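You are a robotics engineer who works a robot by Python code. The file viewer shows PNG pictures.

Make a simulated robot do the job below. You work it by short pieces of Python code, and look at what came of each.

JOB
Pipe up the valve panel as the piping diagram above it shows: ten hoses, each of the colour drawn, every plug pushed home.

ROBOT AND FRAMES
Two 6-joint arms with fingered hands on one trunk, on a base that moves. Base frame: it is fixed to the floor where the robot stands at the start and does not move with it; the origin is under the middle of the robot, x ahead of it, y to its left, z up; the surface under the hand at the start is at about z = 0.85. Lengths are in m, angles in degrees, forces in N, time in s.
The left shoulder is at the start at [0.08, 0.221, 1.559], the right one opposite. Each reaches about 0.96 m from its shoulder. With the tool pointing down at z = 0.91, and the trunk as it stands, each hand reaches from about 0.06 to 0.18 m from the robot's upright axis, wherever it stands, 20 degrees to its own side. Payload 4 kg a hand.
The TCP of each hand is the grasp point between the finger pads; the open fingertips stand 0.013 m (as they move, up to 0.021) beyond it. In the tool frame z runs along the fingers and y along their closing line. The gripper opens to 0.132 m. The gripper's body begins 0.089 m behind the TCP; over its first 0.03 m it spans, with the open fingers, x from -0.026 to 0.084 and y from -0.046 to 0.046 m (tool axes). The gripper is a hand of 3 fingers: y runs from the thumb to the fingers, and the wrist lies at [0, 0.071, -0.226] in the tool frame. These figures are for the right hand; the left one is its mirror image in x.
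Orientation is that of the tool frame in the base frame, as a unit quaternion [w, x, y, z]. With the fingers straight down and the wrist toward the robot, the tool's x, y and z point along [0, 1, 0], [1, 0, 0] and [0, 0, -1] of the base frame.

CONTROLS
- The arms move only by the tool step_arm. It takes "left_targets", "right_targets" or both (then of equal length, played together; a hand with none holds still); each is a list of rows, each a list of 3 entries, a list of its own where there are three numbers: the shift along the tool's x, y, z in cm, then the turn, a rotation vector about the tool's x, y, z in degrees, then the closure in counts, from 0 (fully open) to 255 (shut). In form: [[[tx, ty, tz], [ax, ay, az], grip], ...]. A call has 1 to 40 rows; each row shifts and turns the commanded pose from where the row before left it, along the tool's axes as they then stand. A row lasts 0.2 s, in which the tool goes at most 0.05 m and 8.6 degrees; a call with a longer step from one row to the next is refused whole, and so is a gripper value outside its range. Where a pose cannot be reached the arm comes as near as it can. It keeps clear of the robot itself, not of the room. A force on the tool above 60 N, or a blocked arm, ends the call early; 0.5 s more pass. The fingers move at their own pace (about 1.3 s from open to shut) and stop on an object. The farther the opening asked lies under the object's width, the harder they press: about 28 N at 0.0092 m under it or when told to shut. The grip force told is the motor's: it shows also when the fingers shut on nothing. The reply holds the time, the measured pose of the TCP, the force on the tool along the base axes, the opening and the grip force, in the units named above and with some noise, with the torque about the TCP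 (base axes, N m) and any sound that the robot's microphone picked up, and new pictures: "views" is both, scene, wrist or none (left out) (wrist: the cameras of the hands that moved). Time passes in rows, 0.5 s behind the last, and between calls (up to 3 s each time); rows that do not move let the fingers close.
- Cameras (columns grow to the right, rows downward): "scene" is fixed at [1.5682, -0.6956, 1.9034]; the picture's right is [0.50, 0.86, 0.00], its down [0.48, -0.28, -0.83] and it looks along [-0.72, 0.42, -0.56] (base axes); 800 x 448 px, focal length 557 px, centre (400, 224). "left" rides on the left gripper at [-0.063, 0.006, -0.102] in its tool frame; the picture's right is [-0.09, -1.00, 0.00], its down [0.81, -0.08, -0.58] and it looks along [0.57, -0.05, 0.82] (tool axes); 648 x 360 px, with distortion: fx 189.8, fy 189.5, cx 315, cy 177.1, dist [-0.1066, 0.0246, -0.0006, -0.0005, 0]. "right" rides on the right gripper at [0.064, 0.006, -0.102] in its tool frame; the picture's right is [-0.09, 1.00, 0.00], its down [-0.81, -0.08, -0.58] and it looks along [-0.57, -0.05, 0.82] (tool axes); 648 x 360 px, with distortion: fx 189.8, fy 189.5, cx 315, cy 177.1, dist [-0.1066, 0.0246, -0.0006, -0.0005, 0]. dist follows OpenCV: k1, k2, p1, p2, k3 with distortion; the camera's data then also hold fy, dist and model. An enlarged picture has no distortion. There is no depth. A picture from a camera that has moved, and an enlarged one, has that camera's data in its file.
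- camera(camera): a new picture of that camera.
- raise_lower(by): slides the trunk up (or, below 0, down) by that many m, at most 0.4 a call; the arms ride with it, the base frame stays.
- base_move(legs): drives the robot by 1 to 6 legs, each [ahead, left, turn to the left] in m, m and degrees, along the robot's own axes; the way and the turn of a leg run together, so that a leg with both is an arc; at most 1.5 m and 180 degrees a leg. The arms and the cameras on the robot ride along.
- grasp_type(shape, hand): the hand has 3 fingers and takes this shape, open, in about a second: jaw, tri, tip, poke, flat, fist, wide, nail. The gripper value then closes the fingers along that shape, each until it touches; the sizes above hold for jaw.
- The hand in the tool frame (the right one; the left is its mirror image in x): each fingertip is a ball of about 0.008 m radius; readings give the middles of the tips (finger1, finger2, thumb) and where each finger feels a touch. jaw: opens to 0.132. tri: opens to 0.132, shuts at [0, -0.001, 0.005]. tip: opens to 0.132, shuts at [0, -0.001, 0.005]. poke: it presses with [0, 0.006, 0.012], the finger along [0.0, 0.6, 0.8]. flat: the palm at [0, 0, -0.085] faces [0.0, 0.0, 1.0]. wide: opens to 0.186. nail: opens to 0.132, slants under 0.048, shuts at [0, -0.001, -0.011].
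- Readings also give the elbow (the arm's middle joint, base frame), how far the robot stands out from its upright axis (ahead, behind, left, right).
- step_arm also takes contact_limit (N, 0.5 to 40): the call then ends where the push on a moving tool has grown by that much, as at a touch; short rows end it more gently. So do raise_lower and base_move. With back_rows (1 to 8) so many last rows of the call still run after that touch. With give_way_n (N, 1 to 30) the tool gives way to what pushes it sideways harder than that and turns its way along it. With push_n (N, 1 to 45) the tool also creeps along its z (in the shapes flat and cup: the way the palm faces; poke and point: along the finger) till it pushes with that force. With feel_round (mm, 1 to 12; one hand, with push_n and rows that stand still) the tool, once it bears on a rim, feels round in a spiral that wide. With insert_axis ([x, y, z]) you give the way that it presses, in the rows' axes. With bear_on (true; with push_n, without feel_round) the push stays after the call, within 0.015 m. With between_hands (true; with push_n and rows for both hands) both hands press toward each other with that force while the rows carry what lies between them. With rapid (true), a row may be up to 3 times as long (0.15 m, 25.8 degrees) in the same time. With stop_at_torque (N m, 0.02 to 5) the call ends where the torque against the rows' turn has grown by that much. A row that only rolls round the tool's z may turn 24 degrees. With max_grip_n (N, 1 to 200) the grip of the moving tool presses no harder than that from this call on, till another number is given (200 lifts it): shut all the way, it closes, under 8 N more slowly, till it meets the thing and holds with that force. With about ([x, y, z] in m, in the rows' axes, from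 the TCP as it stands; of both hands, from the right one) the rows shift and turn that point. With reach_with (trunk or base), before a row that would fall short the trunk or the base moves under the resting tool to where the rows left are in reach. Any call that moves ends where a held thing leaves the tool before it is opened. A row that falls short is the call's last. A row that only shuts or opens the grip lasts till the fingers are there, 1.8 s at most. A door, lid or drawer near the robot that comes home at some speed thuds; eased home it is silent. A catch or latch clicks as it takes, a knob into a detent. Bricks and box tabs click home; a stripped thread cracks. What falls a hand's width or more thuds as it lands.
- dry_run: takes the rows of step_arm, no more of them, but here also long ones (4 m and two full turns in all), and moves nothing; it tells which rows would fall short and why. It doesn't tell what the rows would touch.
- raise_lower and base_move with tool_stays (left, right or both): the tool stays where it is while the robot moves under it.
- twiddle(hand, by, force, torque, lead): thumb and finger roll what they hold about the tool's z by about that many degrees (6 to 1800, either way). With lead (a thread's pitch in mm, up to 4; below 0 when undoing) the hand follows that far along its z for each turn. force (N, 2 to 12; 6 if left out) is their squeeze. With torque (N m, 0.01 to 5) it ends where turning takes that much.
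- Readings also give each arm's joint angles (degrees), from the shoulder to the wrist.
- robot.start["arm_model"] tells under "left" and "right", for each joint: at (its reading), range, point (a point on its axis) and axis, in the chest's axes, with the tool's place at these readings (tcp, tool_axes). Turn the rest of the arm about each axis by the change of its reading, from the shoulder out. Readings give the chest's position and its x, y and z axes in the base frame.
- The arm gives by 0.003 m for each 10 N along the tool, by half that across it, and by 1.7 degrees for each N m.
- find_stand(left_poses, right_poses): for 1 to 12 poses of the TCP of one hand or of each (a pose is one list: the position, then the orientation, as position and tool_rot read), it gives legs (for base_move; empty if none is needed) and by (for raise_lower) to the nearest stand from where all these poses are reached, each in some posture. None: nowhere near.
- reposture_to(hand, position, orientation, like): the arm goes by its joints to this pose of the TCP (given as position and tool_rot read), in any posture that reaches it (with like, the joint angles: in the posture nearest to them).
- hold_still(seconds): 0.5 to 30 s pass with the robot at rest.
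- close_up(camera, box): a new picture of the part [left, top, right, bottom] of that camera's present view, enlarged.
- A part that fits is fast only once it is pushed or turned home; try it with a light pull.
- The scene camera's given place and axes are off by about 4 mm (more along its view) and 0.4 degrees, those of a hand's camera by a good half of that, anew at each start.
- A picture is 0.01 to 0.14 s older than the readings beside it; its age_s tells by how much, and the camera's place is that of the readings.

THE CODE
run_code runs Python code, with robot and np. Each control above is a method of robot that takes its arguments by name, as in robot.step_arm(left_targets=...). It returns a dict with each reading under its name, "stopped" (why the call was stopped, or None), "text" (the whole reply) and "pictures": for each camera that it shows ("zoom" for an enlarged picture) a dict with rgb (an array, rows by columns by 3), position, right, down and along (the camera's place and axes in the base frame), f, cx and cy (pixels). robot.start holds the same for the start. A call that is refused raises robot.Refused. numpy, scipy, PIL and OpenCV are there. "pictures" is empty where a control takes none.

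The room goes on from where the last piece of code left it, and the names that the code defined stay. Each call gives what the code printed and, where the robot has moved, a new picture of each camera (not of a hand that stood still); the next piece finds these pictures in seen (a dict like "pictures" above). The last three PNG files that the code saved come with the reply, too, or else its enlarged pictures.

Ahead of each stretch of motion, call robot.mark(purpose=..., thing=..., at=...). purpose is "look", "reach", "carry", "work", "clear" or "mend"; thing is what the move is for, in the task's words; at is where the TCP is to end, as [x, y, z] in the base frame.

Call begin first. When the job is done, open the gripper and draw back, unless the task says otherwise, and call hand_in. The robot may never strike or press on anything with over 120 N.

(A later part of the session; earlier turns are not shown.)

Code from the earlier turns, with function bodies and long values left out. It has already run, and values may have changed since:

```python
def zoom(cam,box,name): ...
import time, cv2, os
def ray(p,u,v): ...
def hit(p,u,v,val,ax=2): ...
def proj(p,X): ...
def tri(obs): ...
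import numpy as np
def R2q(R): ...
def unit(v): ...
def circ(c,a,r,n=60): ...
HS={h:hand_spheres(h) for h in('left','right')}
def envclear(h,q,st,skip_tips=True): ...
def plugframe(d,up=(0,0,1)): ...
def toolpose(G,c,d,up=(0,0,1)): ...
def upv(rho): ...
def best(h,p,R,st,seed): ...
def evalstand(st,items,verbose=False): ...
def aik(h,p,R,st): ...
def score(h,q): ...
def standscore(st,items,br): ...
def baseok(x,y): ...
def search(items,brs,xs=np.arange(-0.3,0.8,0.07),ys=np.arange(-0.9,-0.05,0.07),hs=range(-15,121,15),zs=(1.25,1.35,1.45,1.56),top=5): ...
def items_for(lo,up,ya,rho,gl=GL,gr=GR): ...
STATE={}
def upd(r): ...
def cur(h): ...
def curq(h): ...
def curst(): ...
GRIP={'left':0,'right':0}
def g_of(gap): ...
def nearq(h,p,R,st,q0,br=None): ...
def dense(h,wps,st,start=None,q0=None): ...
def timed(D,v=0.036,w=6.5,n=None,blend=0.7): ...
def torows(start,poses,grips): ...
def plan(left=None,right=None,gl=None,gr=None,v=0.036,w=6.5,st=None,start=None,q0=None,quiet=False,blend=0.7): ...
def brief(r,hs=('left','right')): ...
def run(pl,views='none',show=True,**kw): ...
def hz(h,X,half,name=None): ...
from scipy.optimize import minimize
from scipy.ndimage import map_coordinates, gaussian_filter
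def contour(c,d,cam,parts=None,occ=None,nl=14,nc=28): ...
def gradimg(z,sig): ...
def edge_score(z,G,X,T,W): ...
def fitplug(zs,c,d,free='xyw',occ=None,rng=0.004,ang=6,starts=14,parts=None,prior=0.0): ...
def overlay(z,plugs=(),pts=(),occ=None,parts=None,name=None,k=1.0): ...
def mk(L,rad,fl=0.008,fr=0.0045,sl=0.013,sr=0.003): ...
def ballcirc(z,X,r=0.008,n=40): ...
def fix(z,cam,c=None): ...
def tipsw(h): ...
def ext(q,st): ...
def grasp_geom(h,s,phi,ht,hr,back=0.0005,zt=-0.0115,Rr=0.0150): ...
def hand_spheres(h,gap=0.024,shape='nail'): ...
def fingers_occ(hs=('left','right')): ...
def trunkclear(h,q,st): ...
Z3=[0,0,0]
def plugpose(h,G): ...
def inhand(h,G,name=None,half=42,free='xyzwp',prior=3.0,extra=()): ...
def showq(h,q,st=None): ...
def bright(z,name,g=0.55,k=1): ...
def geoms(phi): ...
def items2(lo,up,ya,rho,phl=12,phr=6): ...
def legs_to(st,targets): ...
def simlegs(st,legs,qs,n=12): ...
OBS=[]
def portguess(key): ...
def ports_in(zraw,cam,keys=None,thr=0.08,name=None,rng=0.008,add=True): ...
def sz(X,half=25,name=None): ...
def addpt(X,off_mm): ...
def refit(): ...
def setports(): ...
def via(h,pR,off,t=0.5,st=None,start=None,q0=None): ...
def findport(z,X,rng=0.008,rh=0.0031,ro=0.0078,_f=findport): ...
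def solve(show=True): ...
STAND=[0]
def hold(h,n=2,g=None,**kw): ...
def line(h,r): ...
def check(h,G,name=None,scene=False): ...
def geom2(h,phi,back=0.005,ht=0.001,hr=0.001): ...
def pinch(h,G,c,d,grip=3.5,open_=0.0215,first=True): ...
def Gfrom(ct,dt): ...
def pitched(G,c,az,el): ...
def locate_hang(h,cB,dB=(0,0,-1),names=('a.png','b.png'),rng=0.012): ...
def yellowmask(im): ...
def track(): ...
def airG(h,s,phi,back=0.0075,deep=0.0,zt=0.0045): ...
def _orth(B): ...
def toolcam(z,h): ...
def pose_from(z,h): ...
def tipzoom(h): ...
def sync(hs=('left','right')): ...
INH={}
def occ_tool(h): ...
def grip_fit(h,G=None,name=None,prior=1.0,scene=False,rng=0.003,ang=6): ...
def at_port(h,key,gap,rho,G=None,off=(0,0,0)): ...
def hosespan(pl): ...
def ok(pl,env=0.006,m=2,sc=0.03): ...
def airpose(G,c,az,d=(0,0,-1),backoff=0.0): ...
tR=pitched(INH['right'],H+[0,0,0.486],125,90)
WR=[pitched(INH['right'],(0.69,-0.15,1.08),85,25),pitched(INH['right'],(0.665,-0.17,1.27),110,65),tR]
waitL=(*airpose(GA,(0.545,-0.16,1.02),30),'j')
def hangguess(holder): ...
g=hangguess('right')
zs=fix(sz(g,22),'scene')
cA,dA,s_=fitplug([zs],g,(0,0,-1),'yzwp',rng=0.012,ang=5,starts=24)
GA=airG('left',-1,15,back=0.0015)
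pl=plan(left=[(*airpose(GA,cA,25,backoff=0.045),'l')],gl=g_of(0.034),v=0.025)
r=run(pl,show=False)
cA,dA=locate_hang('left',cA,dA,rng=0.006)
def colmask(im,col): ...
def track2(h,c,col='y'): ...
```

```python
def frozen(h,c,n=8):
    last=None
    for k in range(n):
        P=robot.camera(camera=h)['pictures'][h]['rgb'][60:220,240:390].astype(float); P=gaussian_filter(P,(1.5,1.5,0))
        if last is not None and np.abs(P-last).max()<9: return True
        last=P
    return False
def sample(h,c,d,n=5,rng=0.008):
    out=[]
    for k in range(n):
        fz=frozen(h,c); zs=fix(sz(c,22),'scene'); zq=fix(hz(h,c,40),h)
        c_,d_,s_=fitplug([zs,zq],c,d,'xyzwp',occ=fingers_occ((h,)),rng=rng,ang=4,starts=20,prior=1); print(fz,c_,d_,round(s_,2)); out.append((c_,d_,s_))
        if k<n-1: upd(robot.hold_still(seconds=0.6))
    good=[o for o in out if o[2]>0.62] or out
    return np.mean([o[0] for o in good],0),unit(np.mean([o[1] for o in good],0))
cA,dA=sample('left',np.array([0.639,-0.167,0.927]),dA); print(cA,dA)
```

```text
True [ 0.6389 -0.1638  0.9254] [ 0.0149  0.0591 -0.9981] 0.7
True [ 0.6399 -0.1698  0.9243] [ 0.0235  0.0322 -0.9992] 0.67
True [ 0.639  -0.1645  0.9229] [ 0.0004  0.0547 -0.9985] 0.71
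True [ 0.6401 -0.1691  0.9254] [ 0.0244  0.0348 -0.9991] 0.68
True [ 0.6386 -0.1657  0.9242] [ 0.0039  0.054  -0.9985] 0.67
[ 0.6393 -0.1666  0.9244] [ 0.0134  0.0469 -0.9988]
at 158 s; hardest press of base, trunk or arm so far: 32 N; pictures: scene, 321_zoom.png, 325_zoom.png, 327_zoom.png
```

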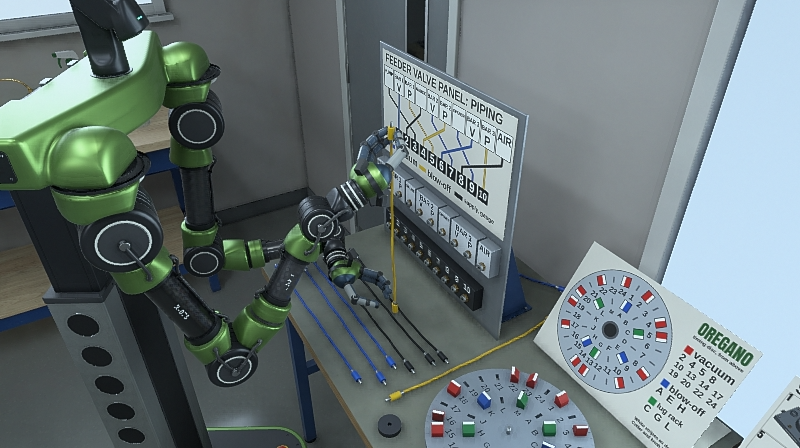

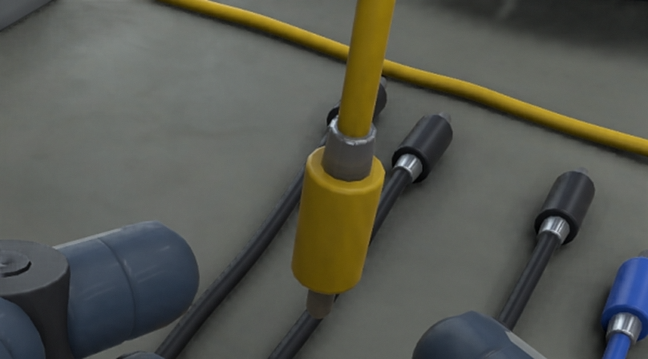

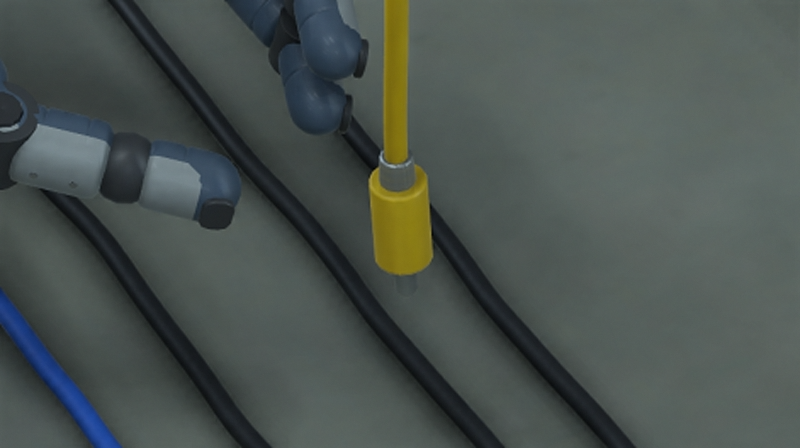

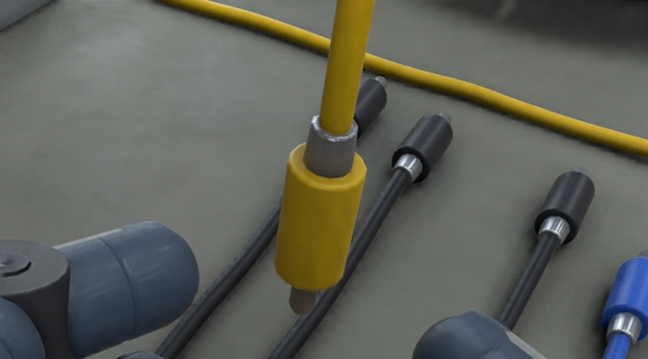

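```python
pA,RA=airpose(GA,cA,25,dA)
r=run(plan(left=[(pA,RA,'l')],gl=g_of(0.026),v=0.012,quiet=True),show=False); sync()
frozen('left',cA); c_,d_=grip_fit('left',GA,'a.png',rng=0.004); print('want',(-GA[0].T@GA[1]*1e3).round(1))
zs=fix(sz(cA,20),'scene'); zq=fix(hz('left',cA,42),'left'); c2,d2,s2=fitplug([zs,zq],cA,dA,'xyzwp',occ=fingers_occ(('left',)),rng=0.004,ang=3,prior=1); p,R=cur('left'); print((R.T@(c2-p)*1e3).round(1),R.T@d2,s2)
overlay(zs,[(c2,d2)],[ballcirc(zs,t,n=20) for t in tipsw('left')],name='b.png');
```

```text
left in hand [ 2.6 -1.5  6.4] pitch 14.6 yaw 0.4 score 0.83
want [ 1.4 -0.3  4.9]
[ 2.1 -1.4  6.3] [0.9656 0.0058 0.2598] 0.7963577699981595
at 160 s; hardest press of base, trunk or arm so far: 32 N; pictures: scene, left, a.png, b.png
```

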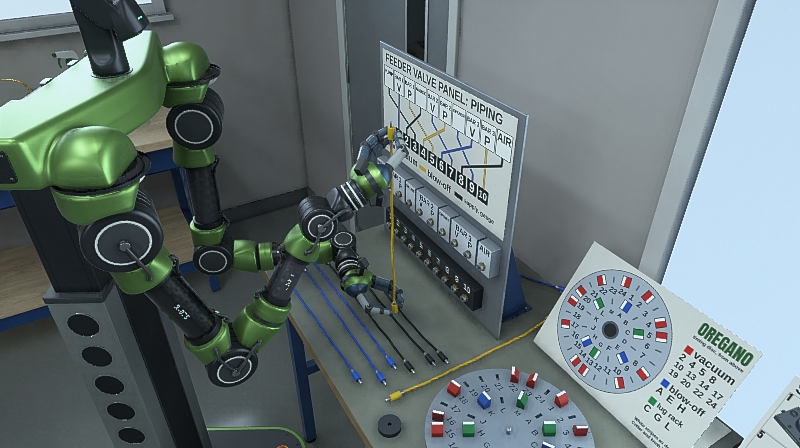

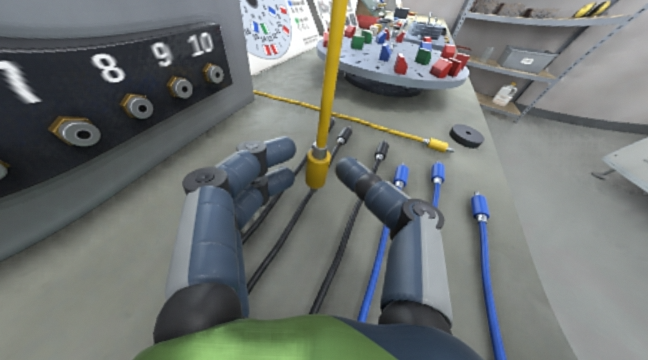

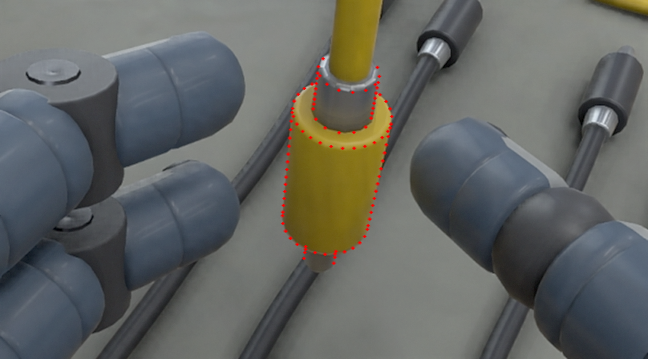

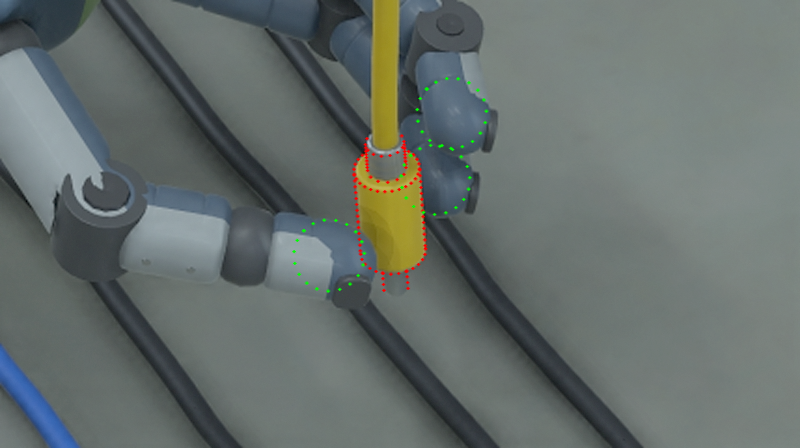

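```python
GRIP['left']=255
r=upd(robot.step_arm(left_targets=[[[0.1,-0.1,0.2],Z3,g_of(0.022)],[Z3,Z3,g_of(0.019)],[Z3,Z3,255]],max_grip_n=10)); line('left',r); line('right',r); sync()
grip_fit('left',GA,'a.png'); grip_fit('right',None,'b.png')
HS['left']=hand_spheres('left',0.012,'jaw')
tL=(*at_port('left','L9',0.028,50),'j')
tR=pitched(INH['right'],(0.76,-0.20,1.16),100,30)
pl=plan(left=[via('left',tL,(0,-0.02,0.015)),tL],right=[tR],v=0.025,w=6,blend=2); print(hosespan(pl)[::2])
```

```text
left t 161.6 F [0.17, -0.09, 0.37] M [0.0, -0.03, -0.01] gap 0.0121 grip 9.5 tips [[-0.0118, 0.0133, 0.0053], [0.0116, 0.0156, 0.0053], [-0.0006, -0.0113, 0.0027]] touch [[-0.011, 0.0071, 0.0026], [0.0112, 0.009, 0.005], [0.0008, -0.0059, 0.0016]]  []
right t 161.6 F [0.15, -0.11, -0.36] M [-0.01, -0.03, 0.0] gap 0.0096 grip 10.8 tips [[0.012, 0.0097, 0.0043], [-0.012, 0.0131, 0.005], [0.0001, -0.011, 0.0028]] touch [[0.0073, 0.0069, 0.0032], [-0.01, 0.0073, 0.0054], [-0.0008, -0.005, 0.0031]]  []
left in hand [2.9 1.3 4.3] pitch 14.7 yaw -2.2 score 0.78
right in hand [-9.8  1.2  6.7] pitch 24.7 yaw -12.5 score 0.86
left 20 rows {'margin': (21.0, 19, 'J4'), 'env': (0.036, 19, 2, 'L9'), 'trunk': 0.039, 'jump': 5} end [ -7.  17.  93.  -0. -94. -45.]
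right 20 rows {'margin': (5.3, 11, 'J2'), 'env': (0.204, 0, 15, 'panel'), 'trunk': 0.085, 'jump': 3} end [ -21.    4.  138.  -23.  -73. -108.]
arm-arm (0.127, 19)
[0.45, 0.427, 0.402, 0.377, 0.352, 0.329, 0.311, 0.295, 0.28, 0.27]
at 162 s; hardest press of base, trunk or arm so far: 32 N; pictures: scene, left, a.png, b.png
```

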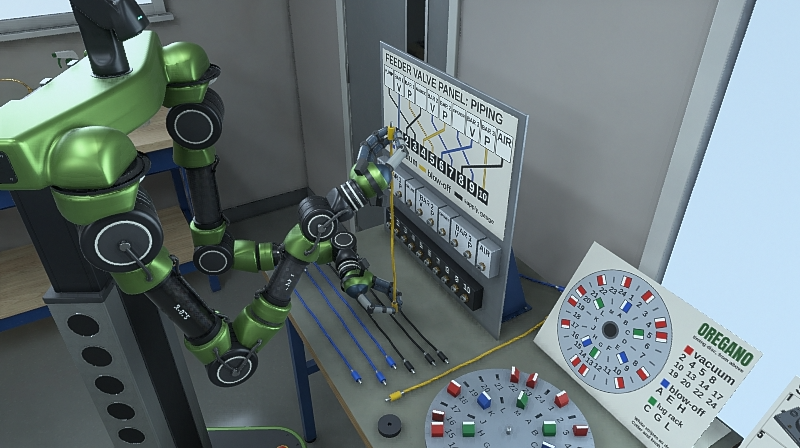

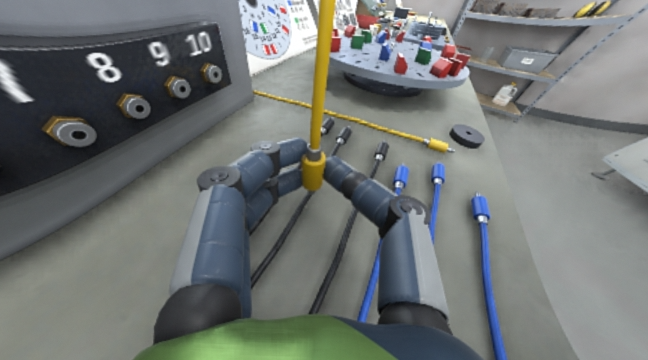

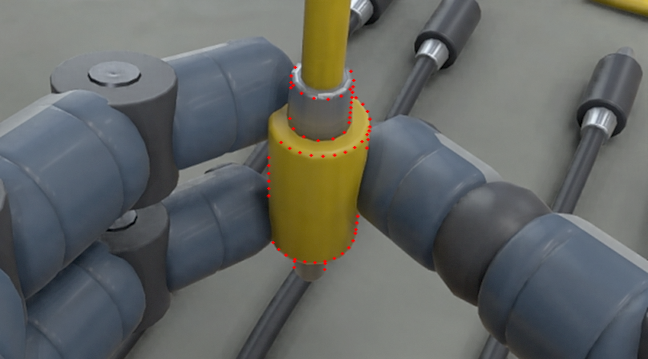

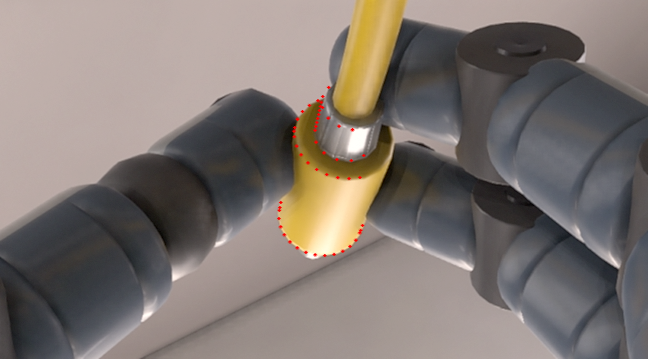

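```python
ok(pl); robot.mark(purpose='carry',thing='yellow hose plug to port 10',at=at_port('left','L9',0,50)[0].tolist())
r=run(pl,show=False); line('left',r); line('right',r); sync()
grip_fit('left',None,'a.png'); grip_fit('right')
zraw=hz('left',portguess('L9'),50); ports_in(zraw,'left',['L9','L8'],name='b.png',add=False)
z=fix(sz(portguess('L9')-[0,0.03,0],24),'scene'); overlay(z,[plugpose('left',INH['left'])[:2]],name='c.png');
```

```text
left t 166.2 F [0.5, -0.1, -0.3] M [0.02, 0.02, 0.01] gap 0.0115 grip 9.9 tips [[-0.0117, 0.0121, 0.0046], [0.012, 0.0141, 0.0051], [-0.0006, -0.0113, 0.0027]] touch [[-0.0104, 0.0075, 0.0025], [0.0103, 0.0072, 0.0037], [0.0006, -0.0052, 0.0011]]  []
right t 166.2 F [0.7, 0.1, -0.5] M [-0.02, -0.04, -0.02] gap 0.0096 grip 10.0 tips [[0.012, 0.0097, 0.0043], [-0.012, 0.0131, 0.005], [0.0001, -0.011, 0.0028]] touch [[0.0075, 0.0064, 0.0025], [-0.0096, 0.0071, 0.0056], [-0.0017, -0.0049, 0.0033]]  []
left in hand [3.3 0.6 2.6] pitch 17.8 yaw -2.4 score 0.81
right in hand [-10.6   1.2   7.8] pitch 23.1 yaw -13.6 score 0.84
{'L9': ([4.0, 5.6], 0.33), 'L8': ([3.0, 4.5], 0.33)}
at 170 s; hardest press of base, trunk or arm so far: 32 N; pictures: scene, right, left, a.png, b.png, c.png
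```

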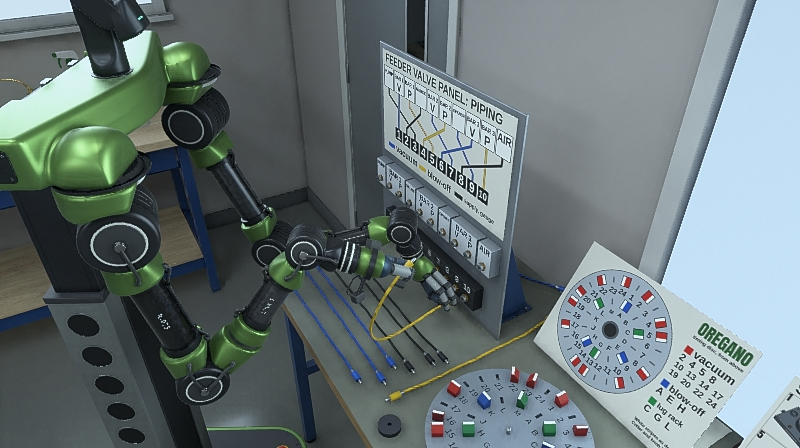

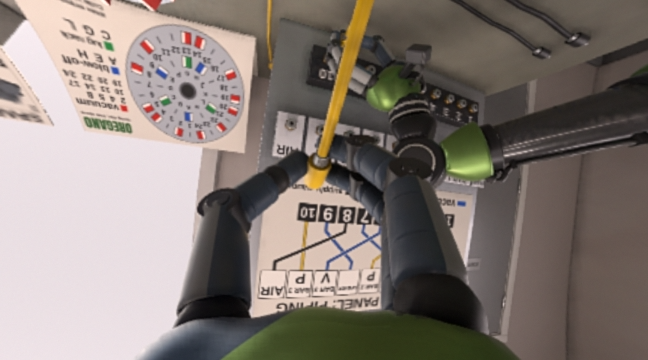

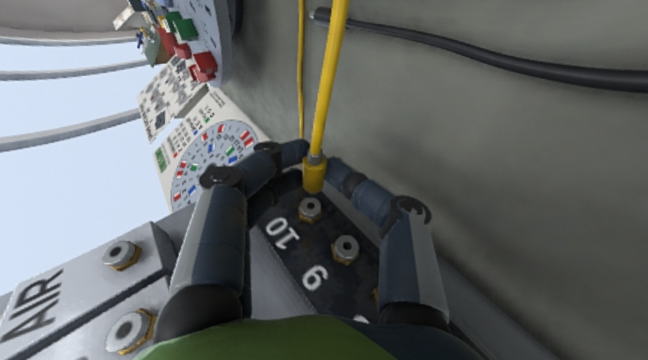

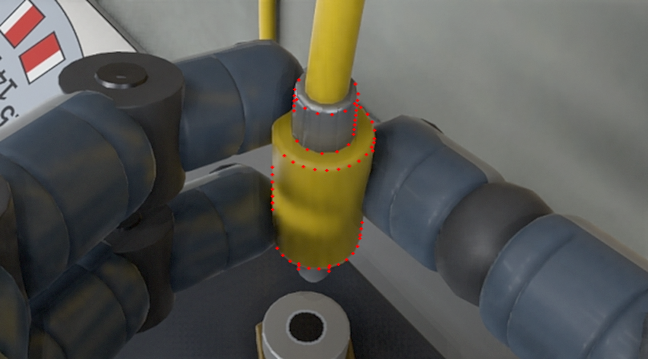

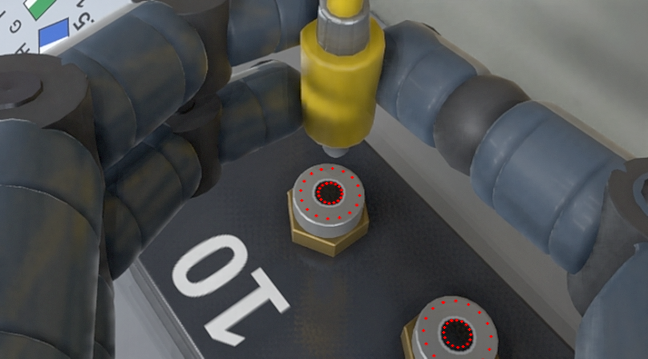

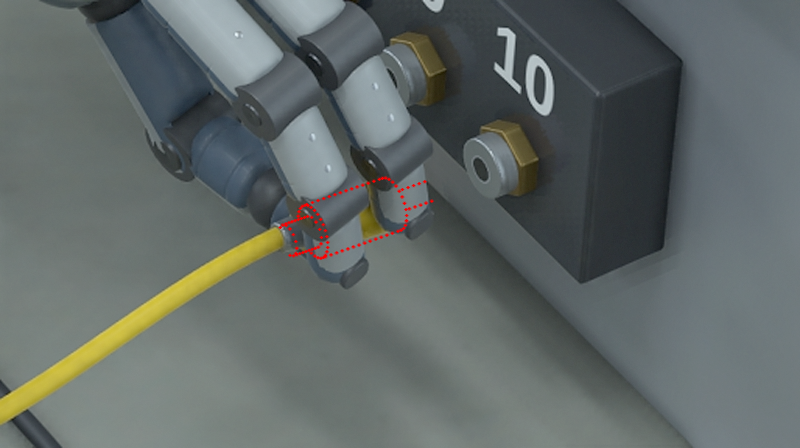

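```python
POFF={}
def see_port(h,key,name=None,add=True,rng=0.005):
    zraw=robot.close_up(camera=h,box=[215,130,415,241])['pictures']['zoom']; zraw['stand']=STAND[0]; z=fix(zraw,h); X=portguess(key); f=findport(z,X,rng)
    p,R=pose_from(zraw,h); STATE[h+'_position']=p.tolist(); STATE[h+'_tool_rot']=R2q(R).tolist()
    if f is None or f[1]<0.15: print('port not seen',f); POFF[key]=np.zeros(3)
    else:
        POFF[key]=hit(z,*f[0],X[1],1)-X; print(key,'offset mm',(POFF[key]*1e3).round(1),'score',round(f[1],2))
        if add: OBS.append((h,{a:b for a,b in zraw.items() if a!='rgb'},key,*f[0]))
    if name: overlay(z,[plugpose(h,INH[h])[:2]],[circ(X+POFF[key],(0,1,0),0.0032,16)],occ=fingers_occ((h,)),name=name)
def rel(h,key):
    c,d,F=plugpose(h,INH[h]); X=portguess(key)+POFF.get(key,0); tip=c+0.0258*d
    print(h,'tip - port mm',((tip-X)*1e3).round(1),'body gap',round((X[1]-(c+0.0128*d)[1])*1e3,1),'axis off deg',np.degrees([d[0],d[2]]).round(1)); return tip-X,d
def push(h,dist,limit,step=0.0015,vec=(0,1,0),**kw):
    p,R=cur(h); n=int(np.ceil(abs(dist)/step)); v=R.T@np.array(vec,float)*dist/n*100
    r=upd(robot.step_arm(**{h+'_targets':[[v.round(4).tolist(),Z3,GRIP[h]]]*n},contact_limit=limit,**kw)); line(h,r); sync((h,)); return r
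see_port('left','L9'); rel('left','L9')
robot.mark(purpose='work',thing='push the yellow plug home in port 10',at=at_port('left','L9',0,50)[0].tolist())
pl=plan(left=[(*at_port('left','L9',0.017,50,off=POFF['L9']),'l')],v=0.006,w=2,quiet=True); r=run(pl,show=False); sync(('left',))
grip_fit('left'); see_port('left','L9','a.png',add=False); rel('left','L9')
```

```text
L9 offset mm [-1.8  0.   0.2] score 0.31
left tip - port mm [  1.1 -16.1  -1.3] body gap 29.1 axis off deg [ 2.1 -2.2]
left in hand [3.4 0.5 1.5] pitch 18.7 yaw -2.9 score 0.83
L9 offset mm [ 0.   0.  -0.2] score 0.28
left tip - port mm [ 1.2 -4.4 -0.5] body gap 17.4 axis off deg [ 0.5 -1.1]
at 171 s; hardest press of base, trunk or arm so far: 32 N; pictures: scene, left, a.png
```

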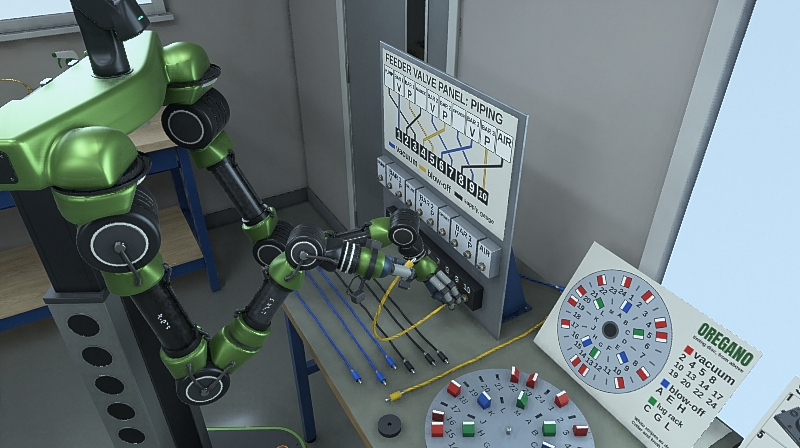

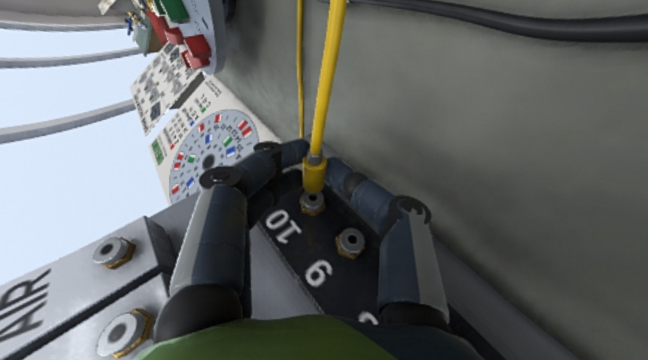

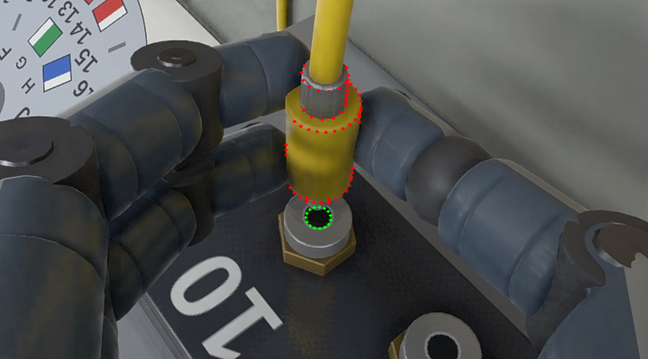

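```python
def feed(h,key,limit,extra=0.004,step=0.002,**kw):
    """correct sideways over the first rows, then straight in"""
    c,d,F=plugpose(h,INH[h]); X=portguess(key)+POFF.get(key,0); e=X-(c+0.0258*d); p,R=cur(h)
    dist=X[1]-(c+0.0128*d)[1]+extra; n=int(np.ceil(dist/step))
    rows=[[(R.T@np.array([e[0],0,e[2]])*100).round(4).tolist(),Z3,GRIP[h]]]+[[(R.T@np.array([0,dist/n,0])*100).round(4).tolist(),Z3,GRIP[h]]]*n
    r=upd(robot.step_arm(**{h+'_targets':rows},contact_limit=limit,**kw)); line(h,r); return r
def look(h,key,name='a.png'):
    zraw=tipzoom(h); p,R=pose_from(zraw,h); STATE[h+'_position']=p.tolist(); STATE[h+'_tool_rot']=R2q(R).tolist()
    grip_fit(h,None,name); return rel(h,key)
r=feed('left','L9',4); print(r['text'].split('\n')[-3:]); look('left','L9'); sz(portguess('L9')-[0,0.02,0],19,'b.png');
```

```text
left t 173.5 F [0.0, -2.0, -1.1] M [-0.01, -0.02, 0.02] gap 0.0116 grip 9.7 tips [[-0.0122, 0.0108, 0.0039], [0.0116, 0.013, 0.0045], [-0.0006, -0.0113, 0.0027]] touch [[-0.0112, 0.006, 0.0007], [0.0129, 0.0066, 0.0028], [0.0011, -0.0059, 0.0014]] stopped in row 8 (left hand): the force on the tool changed by as much []
['chest axes: [[0.4868, 0.8735, -0.0022], [-0.8735, 0.4868, -0.0001], [0.001, 0.002, 1.0]]', 'hardest press of base, trunk or arm so far: 32 N', "stopped in row 8 (left hand): the force on the tool changed by as much as was asked; the commanded pose now lies on the row's line, as far along as the tool got"]
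left in hand [3.1 0.3 1.1] pitch 18.7 yaw -3.9 score 0.83
left tip - port mm [-2.8  2.7 -1.1] body gap 10.3 axis off deg [-0.4 -1.8]
at 174 s; hardest press of base, trunk or arm so far: 32 N; pictures: scene, left, a.png, b.png
```

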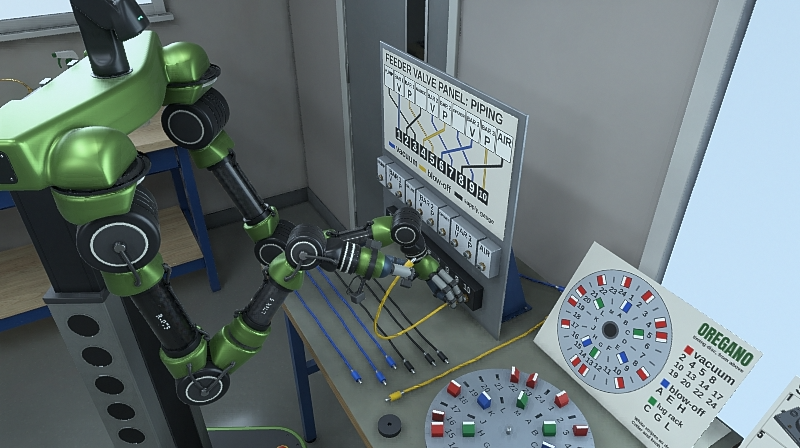

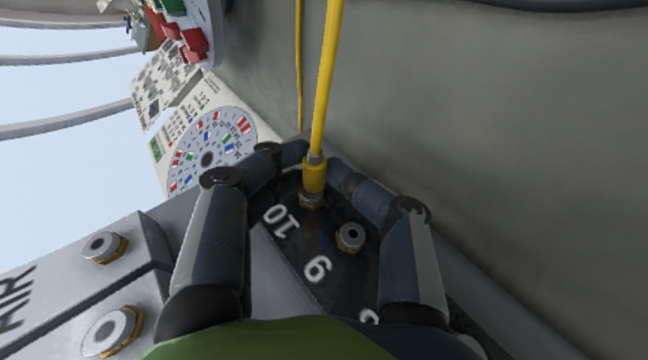

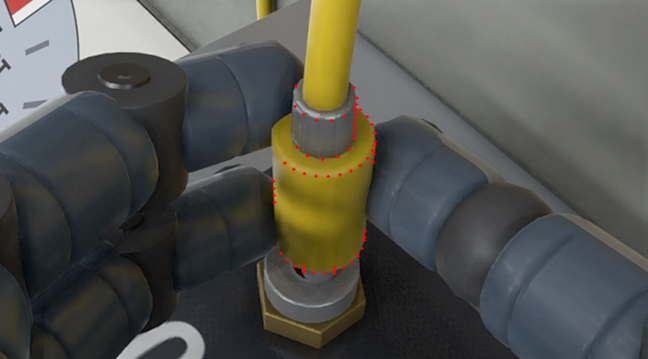

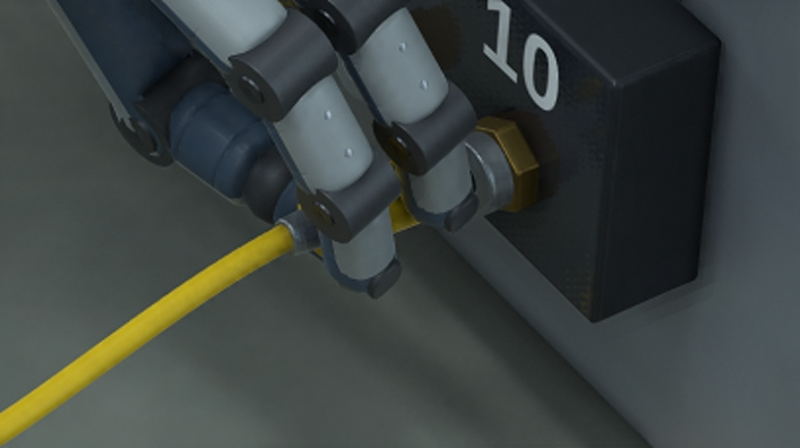

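```python
def fitcollet(z,X,plug=None,occ=None,rng=0.003,freey=False):
    """edges of the collet's face and side, where the plug and fingers do not hide them"""
    cam=z['position']; P_,T_,W_=contour(X+[0,0.003,0],(0,-1,0),cam,parts=[[-0.003,0.003,0.008],[-0.0031,-0.003,0.0001],[0.003,0.0031,0.0001]],occ=occ,nl=8,nc=48)
    W_=W_*(np.linalg.norm((P_-X)[:,[0,2]],axis=1)>0.005)
    if plug is not None:
        c,d=plug; V=cam-P_; V/=np.linalg.norm(V,axis=1)[:,None]; Y=P_[:,None]+V[:,None]*np.arange(0.0,0.05,0.001)[None,:,None]-c; s=Y@d; rr=np.linalg.norm(Y-s[...,None]*d,axis=2)
        W_=W_*~(((np.abs(s)<0.0135)&(rr<0.0085))|((s>0)&(s<0.026)&(rr<0.004))).any(1)
    best=None
    for mm in(0.5,0.2):
        G=gradimg(z,mm*1e-3*z['f']/np.linalg.norm(X-cam)); cost=lambda v:-edge_score(z,G,P_+np.array([v[0],v[2] if freey else 0,v[1]])*1e-3,T_,W_)
        if best is None: best=min((np.array([a,b,0][:3 if freey else 2]) for a in np.arange(-rng,rng+1e-9,5e-4)*1e3 for b in np.arange(-rng,rng+1e-9,5e-4)*1e3),key=cost)
        r_=minimize(cost,best,method='Nelder-Mead',options=dict(xatol=.02,fatol=.01,initial_simplex=np.vstack([best,best+np.eye(len(best))*0.4]))); best=r_.x
    o=np.array([best[0],best[2] if freey else 0,best[1]])*1e-3
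    return o,-r_.fun/W_.sum(),(P_+o)[W_>0]
def see_both(h,key,name='a.png',verbose=True):
    zraw=robot.close_up(camera=h,box=[235,138,395,227])['pictures']['zoom']; p,R=pose_from(zraw,h); STATE[h+'_position']=p.tolist(); STATE[h+'_tool_rot']=R2q(R).tolist()
    z=fix(zraw,h); occ=fingers_occ((h,)); c,d,F=plugpose(h,INH[h])
    c,d,s_=fitplug([z],c,d,'xyzwp',occ=occ,rng=0.002,ang=4,prior=1.0); INH[h]=Gfrom(R.T@(c-p),R.T@d)
    o,s2,pts=fitcollet(z,portguess(key),(c,d),occ,rng=0.004); POFF[key]=o; ct=R.T@(c-p); dt=R.T@d
    print(h,'in hand',(ct*1e3).round(1),'pitch',round(np.degrees(np.arcsin(dt[2])),1),'yaw',round(np.degrees(np.arcsin(dt[1])),1),'score',round(s_,2),'| port off',(o*1e3).round(1),round(s2,2))
    if name: overlay(z,[(c,d)],[pts],occ=occ,name=name)
    e,d=rel(h,key); print('   in tool axes',(R.T@(e*[1,0,1])*1e3).round(1)); return e,d
see_both('left','L9');
```

```text
left in hand [2.9 0.3 1. ] pitch 18.8 yaw -3.9 score 0.83 | port off [-2.4  0.  -0.2] 0.76
left tip - port mm [-0.4  2.6 -1. ] body gap 10.4 axis off deg [-0.3 -1.9]
   in tool axes [-0.1 -1.1  0.3]
at 174 s; hardest press of base, trunk or arm so far: 32 N; pictures: a.png
```

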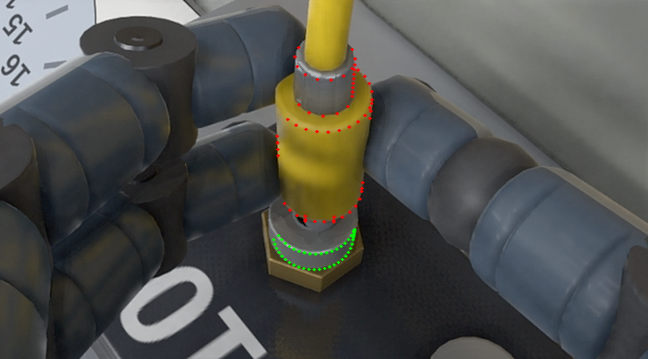

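```python
r=feed('left','L9',8,extra=0.006,step=0.0015); see_both('left','L9'); print(r['text'].split('\n')[-3:]); line('right',r)
```

```text
left t 176.6 F [0.6, -4.5, -0.4] M [0.03, -0.02, -0.02] gap 0.0063 grip 9.8 tips [[-0.0114, 0.0047, 0.0017], [0.0116, 0.0091, 0.0036], [0.0004, -0.0071, 0.0032]] touch [None, [0.0143, 0.0071, 0.0013], [0.0033, -0.0029, -0.0001]] stopped in row 12 (left hand): the force on the tool changed by as muc []
left in hand [2.7 0.8 1.1] pitch 19.1 yaw -1.4 score 0.51 | port off [ 2.4  0.  -0.5] 0.84
left tip - port mm [-2.4  9.7  2.8] body gap 3.2 axis off deg [ 1.9 -0.3]
   in tool axes [ 1.1  0.5 -3.5]
['chest axes: [[0.4867, 0.8736, -0.0021], [-0.8736, 0.4867, 0.0001], [0.0011, 0.0018, 1.0]]', 'hardest press of base, trunk or arm so far: 32 N', "stopped in row 12 (left hand): the force on the tool changed by as much as was asked; the commanded pose now lies on the row's line, as far along as the tool got"]
right t 176.6 F [0.1, -0.8, 0.8] M [0.01, 0.0, 0.0] gap 0.0096 grip 10.5 tips [[0.012, 0.0097, 0.0043], [-0.012, 0.0131, 0.005], [0.0001, -0.011, 0.0028]] touch [[0.0069, 0.0071, 0.0018], [-0.0099, 0.0074, 0.0044], [-0.0017, -0.0039, 0.0028]] stopped in row 12 (left hand): the force on the tool changed by as muc []
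at 177 s; hardest press of base, trunk or arm so far: 32 N; pictures: scene, left, a.png
```

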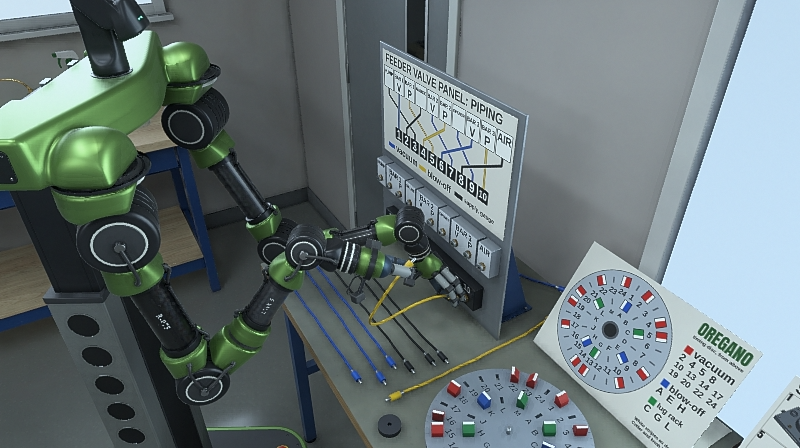

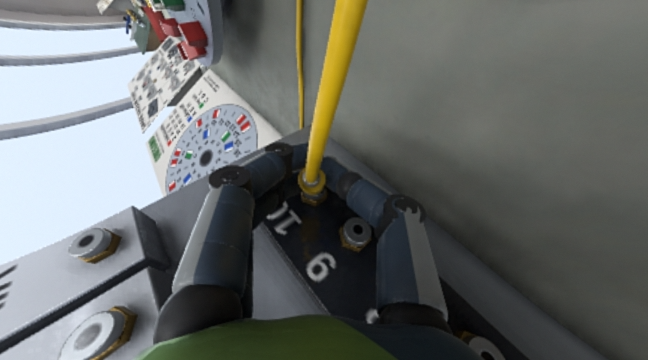

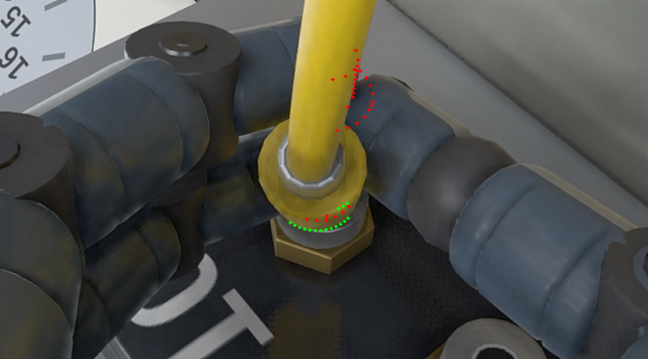

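```python
G0=Gfrom([0.008,0.001,-0.004],[np.cos(0.85),0,np.sin(0.85)])
grip_fit('left',G0,'a.png',rng=0.006,ang=12,prior=0.3); sync(); POFF['L9']=np.zeros(3); rel('left','L9')
z=fix(sz(portguess('L9')-[0,0.02,0],19),'scene'); overlay(z,[plugpose('left',INH['left'])[:2]],name='b.png')
z=fix(hz('right',portguess('L9')-[0,0.02,0],30),'right'); overlay(z,[plugpose('left',INH['left'])[:2]],name='c.png'); grip_fit('right');
```

```text
left in hand [11.7  0.3 -4.2] pitch 48.8 yaw -1.0 score 0.91
left tip - port mm [ 3.7 13.  -1.1] body gap -1.9 axis off deg [ 23.2 -18.8]
right in hand [-11.2   1.1   8.7] pitch 22.7 yaw -14.1 score 0.84
at 177 s; hardest press of base, trunk or arm so far: 32 N; pictures: a.png, b.png, c.png
```

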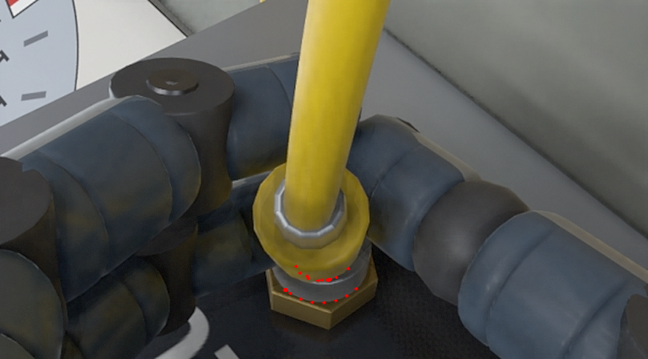

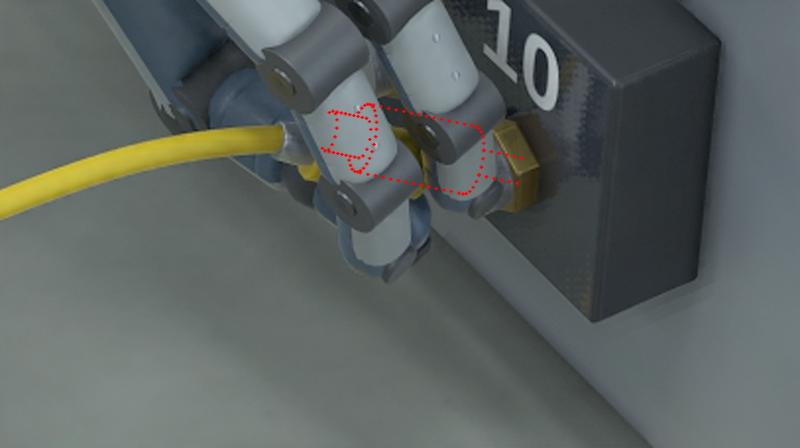

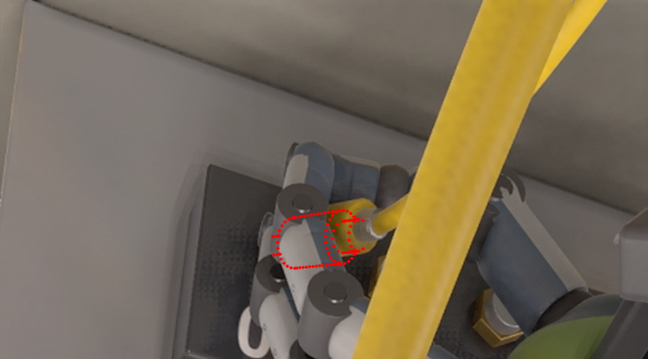

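```python
zs=fix(sz(portguess('L9')-[0,0.02,0],19),'scene'); zraw=tipzoom('left'); zq=fix(zraw,'left'); p,R=pose_from(zraw,'left')
X,e=tri([(zs,285,141),(zq,310,213)]); print(X,e,R.T@(X-p))
o,dr=ray(zq,311,222); Xr=o+dr*zq['f']*0.0075/57; print(Xr,R.T@(Xr-p))
Pt=portguess('L9'); print('port in tool',R.T@(Pt-p),'dist',np.linalg.norm(Pt-X),np.linalg.norm(Pt-Xr),'dir in tool',R.T@unit(Pt-X),R.T@unit(Pt-Xr))
d_=unit(Pt-X); c_=X+0.0208*d_
c2,d2,s2=fitplug([zq],c_,d_,'xyzwp',rng=0.003,ang=6,prior=0.5); print(R.T@(c2-p),R.T@d2,s2,c2+0.0258*d2-Pt)
overlay(zq,[(c2,d2)],[ballcirc(zq,p+R@t,n=20) for t in np.array(STATE['left_fingertips'])],name='a.png'); overlay(zs,[(c2,d2)],name='b.png');
```

```text
[ 0.6933 -0.0432  0.951 ] [0.0007735515577646304, 0.0007735515577647145] [-0.0119  0.0028 -0.0251]
[ 0.6965 -0.0344  0.9482] [-0.0047  0.0024 -0.0184]
port in tool [ 0.0173 -0.0012  0.008 ] dist 0.04427647556069833 0.03457109925659603 dir in tool [ 0.6587 -0.0906  0.7469] [ 0.6373 -0.1048  0.7634]
[ 0.0019  0.0016 -0.01  ] [ 0.6887 -0.0706  0.7216] 0.89962270113132 [0.0006 0.0024 0.0009]
at 177 s; hardest press of base, trunk or arm so far: 32 N; pictures: a.png, b.png
```

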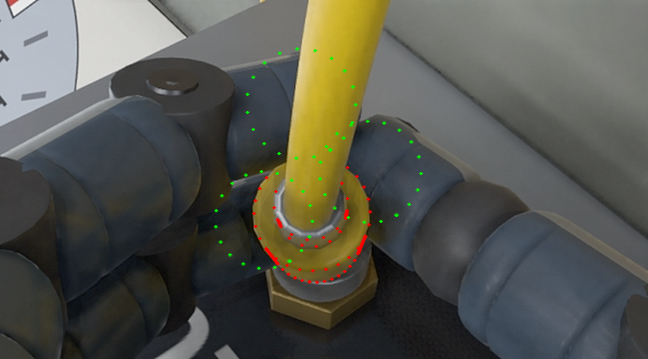

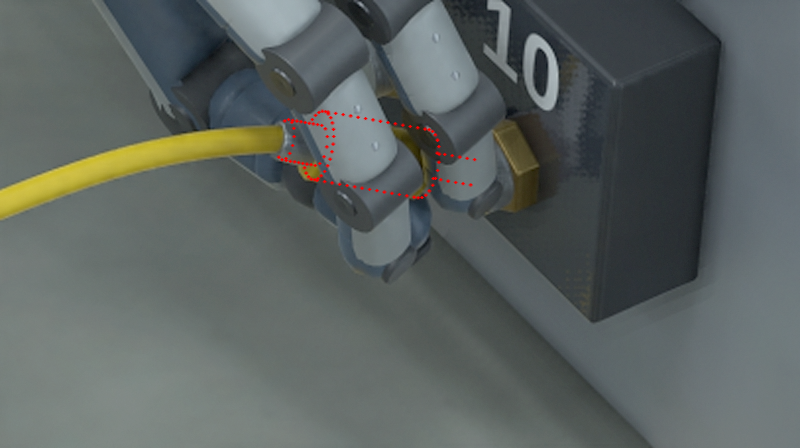

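```python
def triG(h,phi=65,back=0.002):
    sg=1 if h=='right' else -1; ph=np.radians(phi); dt=np.array([sg*np.cos(ph),0,np.sin(ph)])
    return Gfrom(np.array([0,0.0022,0.0045])+back*dt,dt)
TL,TR=triG('left'),triG('right'); HS['left']=hand_spheres('left',0.026,'jaw'); st=curst(); sync()
H=np.array([0.70,-0.17,0.895])
for az in(-20,0,20,40,60,90):
    q=aik('left',*airpose(TL,H,az),st); print('L',az,q and (q[0].round(),envclear('left',q[0],st),round(trunkclear('left',q[0],st),3)))
for rho in(-80,-60,-40,-20,0):
    q=aik('left',*at_port('left','L9',0,rho,TL),st); print('Lport',rho,q and (q[0].round(),envclear('left',q[0],st)))
for az in(90,110,130):
    p,R,_=pitched(INH['right'],H+[0,0,0.49],az,90); q=aik('right',p,R,st); print('R',az,q and q[0].round())
```

```text
L -20 (array([ -14.,    5.,  104.,    3.,  -63., -148.]), (np.float64(0.04551321547884557), 7, 'table'), np.float64(0.1))
L 0 (array([ -20.,    3.,  106.,  -17.,  -67., -121.]), (np.float64(0.045472000578224536), 7, 'table'), np.float64(0.085))
L 20 (array([-26.,   4., 105., -33., -77., -98.]), (np.float64(0.045407446511492866), 7, 'table'), np.float64(0.083))
L 40 (array([-31.,   7., 101., -43., -91., -79.]), (np.float64(0.04533027296159686), 7, 'table'), np.float64(0.092))
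L 60 (array([ -34.,   13.,   94.,  -48., -106.,  -63.]), (np.float64(0.04525678302232661), 7, 'table'), np.float64(0.112))
L 90 (array([ -34.,   22.,   81.,  -45., -125.,  -37.]), (np.float64(0.04518173630240285), 7, 'table'), np.float64(0.157))
Lport -80 (array([-32.,  30.,  53., -47., -77.,  99.]), (np.float64(0.017305589869903767), 7, 'L9'))
Lport -60 (array([-30.,  24.,  68., -38., -68., 104.]), (np.float64(0.018373576452288397), 7, 'L9'))
Lport -40 (array([-28.,  18.,  78., -31., -57., 110.]), (np.float64(0.017431219413686555), 7, 'L9'))
Lport -20 (array([-25.,  12.,  85., -24., -43., 117.]), (np.float64(0.01578872002682201), 7, 'L9'))
Lport 0 (array([-22.,   7.,  89., -18., -26., 126.]), (np.float64(0.016805926302721357), 7, 'L9'))
R 90 [-38.   8. 131. -81. -46. -40.]
R 110 [-26.   6. 133. -42. -28. -57.]
R 130 [ -14.   10.  129.   25.  -23. -105.]
at 177 s; hardest press of base, trunk or arm so far: 32 N; pictures: none, as the robot has not moved
```

```python
import time, inspect
sync()
for h in ('left','right'):
    print(h, cur(h), np.round(curq(h),1))
print(curst())
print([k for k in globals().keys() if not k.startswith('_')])
r=robot.camera(camera='scene')
print(r['text'])
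from PIL import Image
Image.fromarray(r['pictures']['scene']['rgb']).resize((1600,896),Image.LANCZOS).save('scene.png')
```

```text
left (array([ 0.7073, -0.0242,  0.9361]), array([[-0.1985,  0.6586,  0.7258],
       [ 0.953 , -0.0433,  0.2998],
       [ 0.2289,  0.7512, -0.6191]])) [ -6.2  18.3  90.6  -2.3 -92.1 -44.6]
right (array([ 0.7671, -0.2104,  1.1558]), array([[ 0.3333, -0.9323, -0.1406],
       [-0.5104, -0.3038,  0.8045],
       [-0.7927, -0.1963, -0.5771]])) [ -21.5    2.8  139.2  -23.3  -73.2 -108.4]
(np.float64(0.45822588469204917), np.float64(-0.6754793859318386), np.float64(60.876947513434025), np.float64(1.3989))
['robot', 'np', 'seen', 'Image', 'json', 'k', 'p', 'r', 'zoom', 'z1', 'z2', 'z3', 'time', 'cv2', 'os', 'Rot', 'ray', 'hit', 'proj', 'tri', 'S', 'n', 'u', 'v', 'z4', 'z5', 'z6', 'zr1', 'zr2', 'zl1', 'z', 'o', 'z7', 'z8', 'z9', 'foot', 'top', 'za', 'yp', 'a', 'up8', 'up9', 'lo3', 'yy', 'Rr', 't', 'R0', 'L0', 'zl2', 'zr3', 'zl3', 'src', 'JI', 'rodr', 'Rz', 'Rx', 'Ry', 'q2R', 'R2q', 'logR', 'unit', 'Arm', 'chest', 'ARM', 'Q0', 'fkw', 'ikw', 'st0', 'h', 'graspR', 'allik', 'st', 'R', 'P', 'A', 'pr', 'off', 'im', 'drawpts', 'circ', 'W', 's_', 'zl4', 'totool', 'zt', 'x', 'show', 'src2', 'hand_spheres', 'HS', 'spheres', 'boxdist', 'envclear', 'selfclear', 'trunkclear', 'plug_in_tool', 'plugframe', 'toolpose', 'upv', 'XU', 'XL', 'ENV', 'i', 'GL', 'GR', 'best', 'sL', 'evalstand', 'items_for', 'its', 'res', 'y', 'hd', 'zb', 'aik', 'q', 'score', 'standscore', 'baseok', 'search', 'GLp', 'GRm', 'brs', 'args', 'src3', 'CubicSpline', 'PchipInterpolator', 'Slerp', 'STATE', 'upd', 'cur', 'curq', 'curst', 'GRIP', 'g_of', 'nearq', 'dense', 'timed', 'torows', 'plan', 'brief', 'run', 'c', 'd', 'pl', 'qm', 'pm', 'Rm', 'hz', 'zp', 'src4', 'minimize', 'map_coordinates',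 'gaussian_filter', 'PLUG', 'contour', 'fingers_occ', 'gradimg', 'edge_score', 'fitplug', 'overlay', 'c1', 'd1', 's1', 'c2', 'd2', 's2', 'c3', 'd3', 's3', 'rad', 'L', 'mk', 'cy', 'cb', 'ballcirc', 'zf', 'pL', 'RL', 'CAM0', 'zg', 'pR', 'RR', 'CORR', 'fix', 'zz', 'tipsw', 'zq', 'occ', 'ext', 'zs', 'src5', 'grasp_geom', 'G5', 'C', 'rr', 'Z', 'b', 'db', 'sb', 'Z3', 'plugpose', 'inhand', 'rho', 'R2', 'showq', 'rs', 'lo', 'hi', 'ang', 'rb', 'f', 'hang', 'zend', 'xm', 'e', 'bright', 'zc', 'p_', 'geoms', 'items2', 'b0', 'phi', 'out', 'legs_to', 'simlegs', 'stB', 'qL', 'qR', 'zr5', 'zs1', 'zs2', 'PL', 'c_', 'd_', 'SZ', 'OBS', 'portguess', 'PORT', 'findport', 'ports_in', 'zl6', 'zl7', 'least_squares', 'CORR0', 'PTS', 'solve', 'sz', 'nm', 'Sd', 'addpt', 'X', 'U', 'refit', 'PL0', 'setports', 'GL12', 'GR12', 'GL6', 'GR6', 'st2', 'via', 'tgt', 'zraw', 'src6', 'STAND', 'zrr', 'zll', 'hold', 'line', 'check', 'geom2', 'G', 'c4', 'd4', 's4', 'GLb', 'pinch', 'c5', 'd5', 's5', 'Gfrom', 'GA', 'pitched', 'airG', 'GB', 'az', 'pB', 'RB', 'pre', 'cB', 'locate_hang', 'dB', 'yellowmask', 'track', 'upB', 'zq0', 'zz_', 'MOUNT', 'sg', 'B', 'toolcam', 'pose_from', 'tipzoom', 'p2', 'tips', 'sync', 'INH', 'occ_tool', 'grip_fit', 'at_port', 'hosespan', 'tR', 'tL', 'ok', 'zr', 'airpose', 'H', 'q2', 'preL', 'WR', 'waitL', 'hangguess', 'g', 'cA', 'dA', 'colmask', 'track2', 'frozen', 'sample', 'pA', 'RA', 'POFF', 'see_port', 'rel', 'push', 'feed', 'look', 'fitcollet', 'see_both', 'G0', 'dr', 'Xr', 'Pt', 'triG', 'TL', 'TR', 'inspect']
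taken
at 177 s; hardest press of base, trunk or arm so far: 32 N; pictures: scene.png
```

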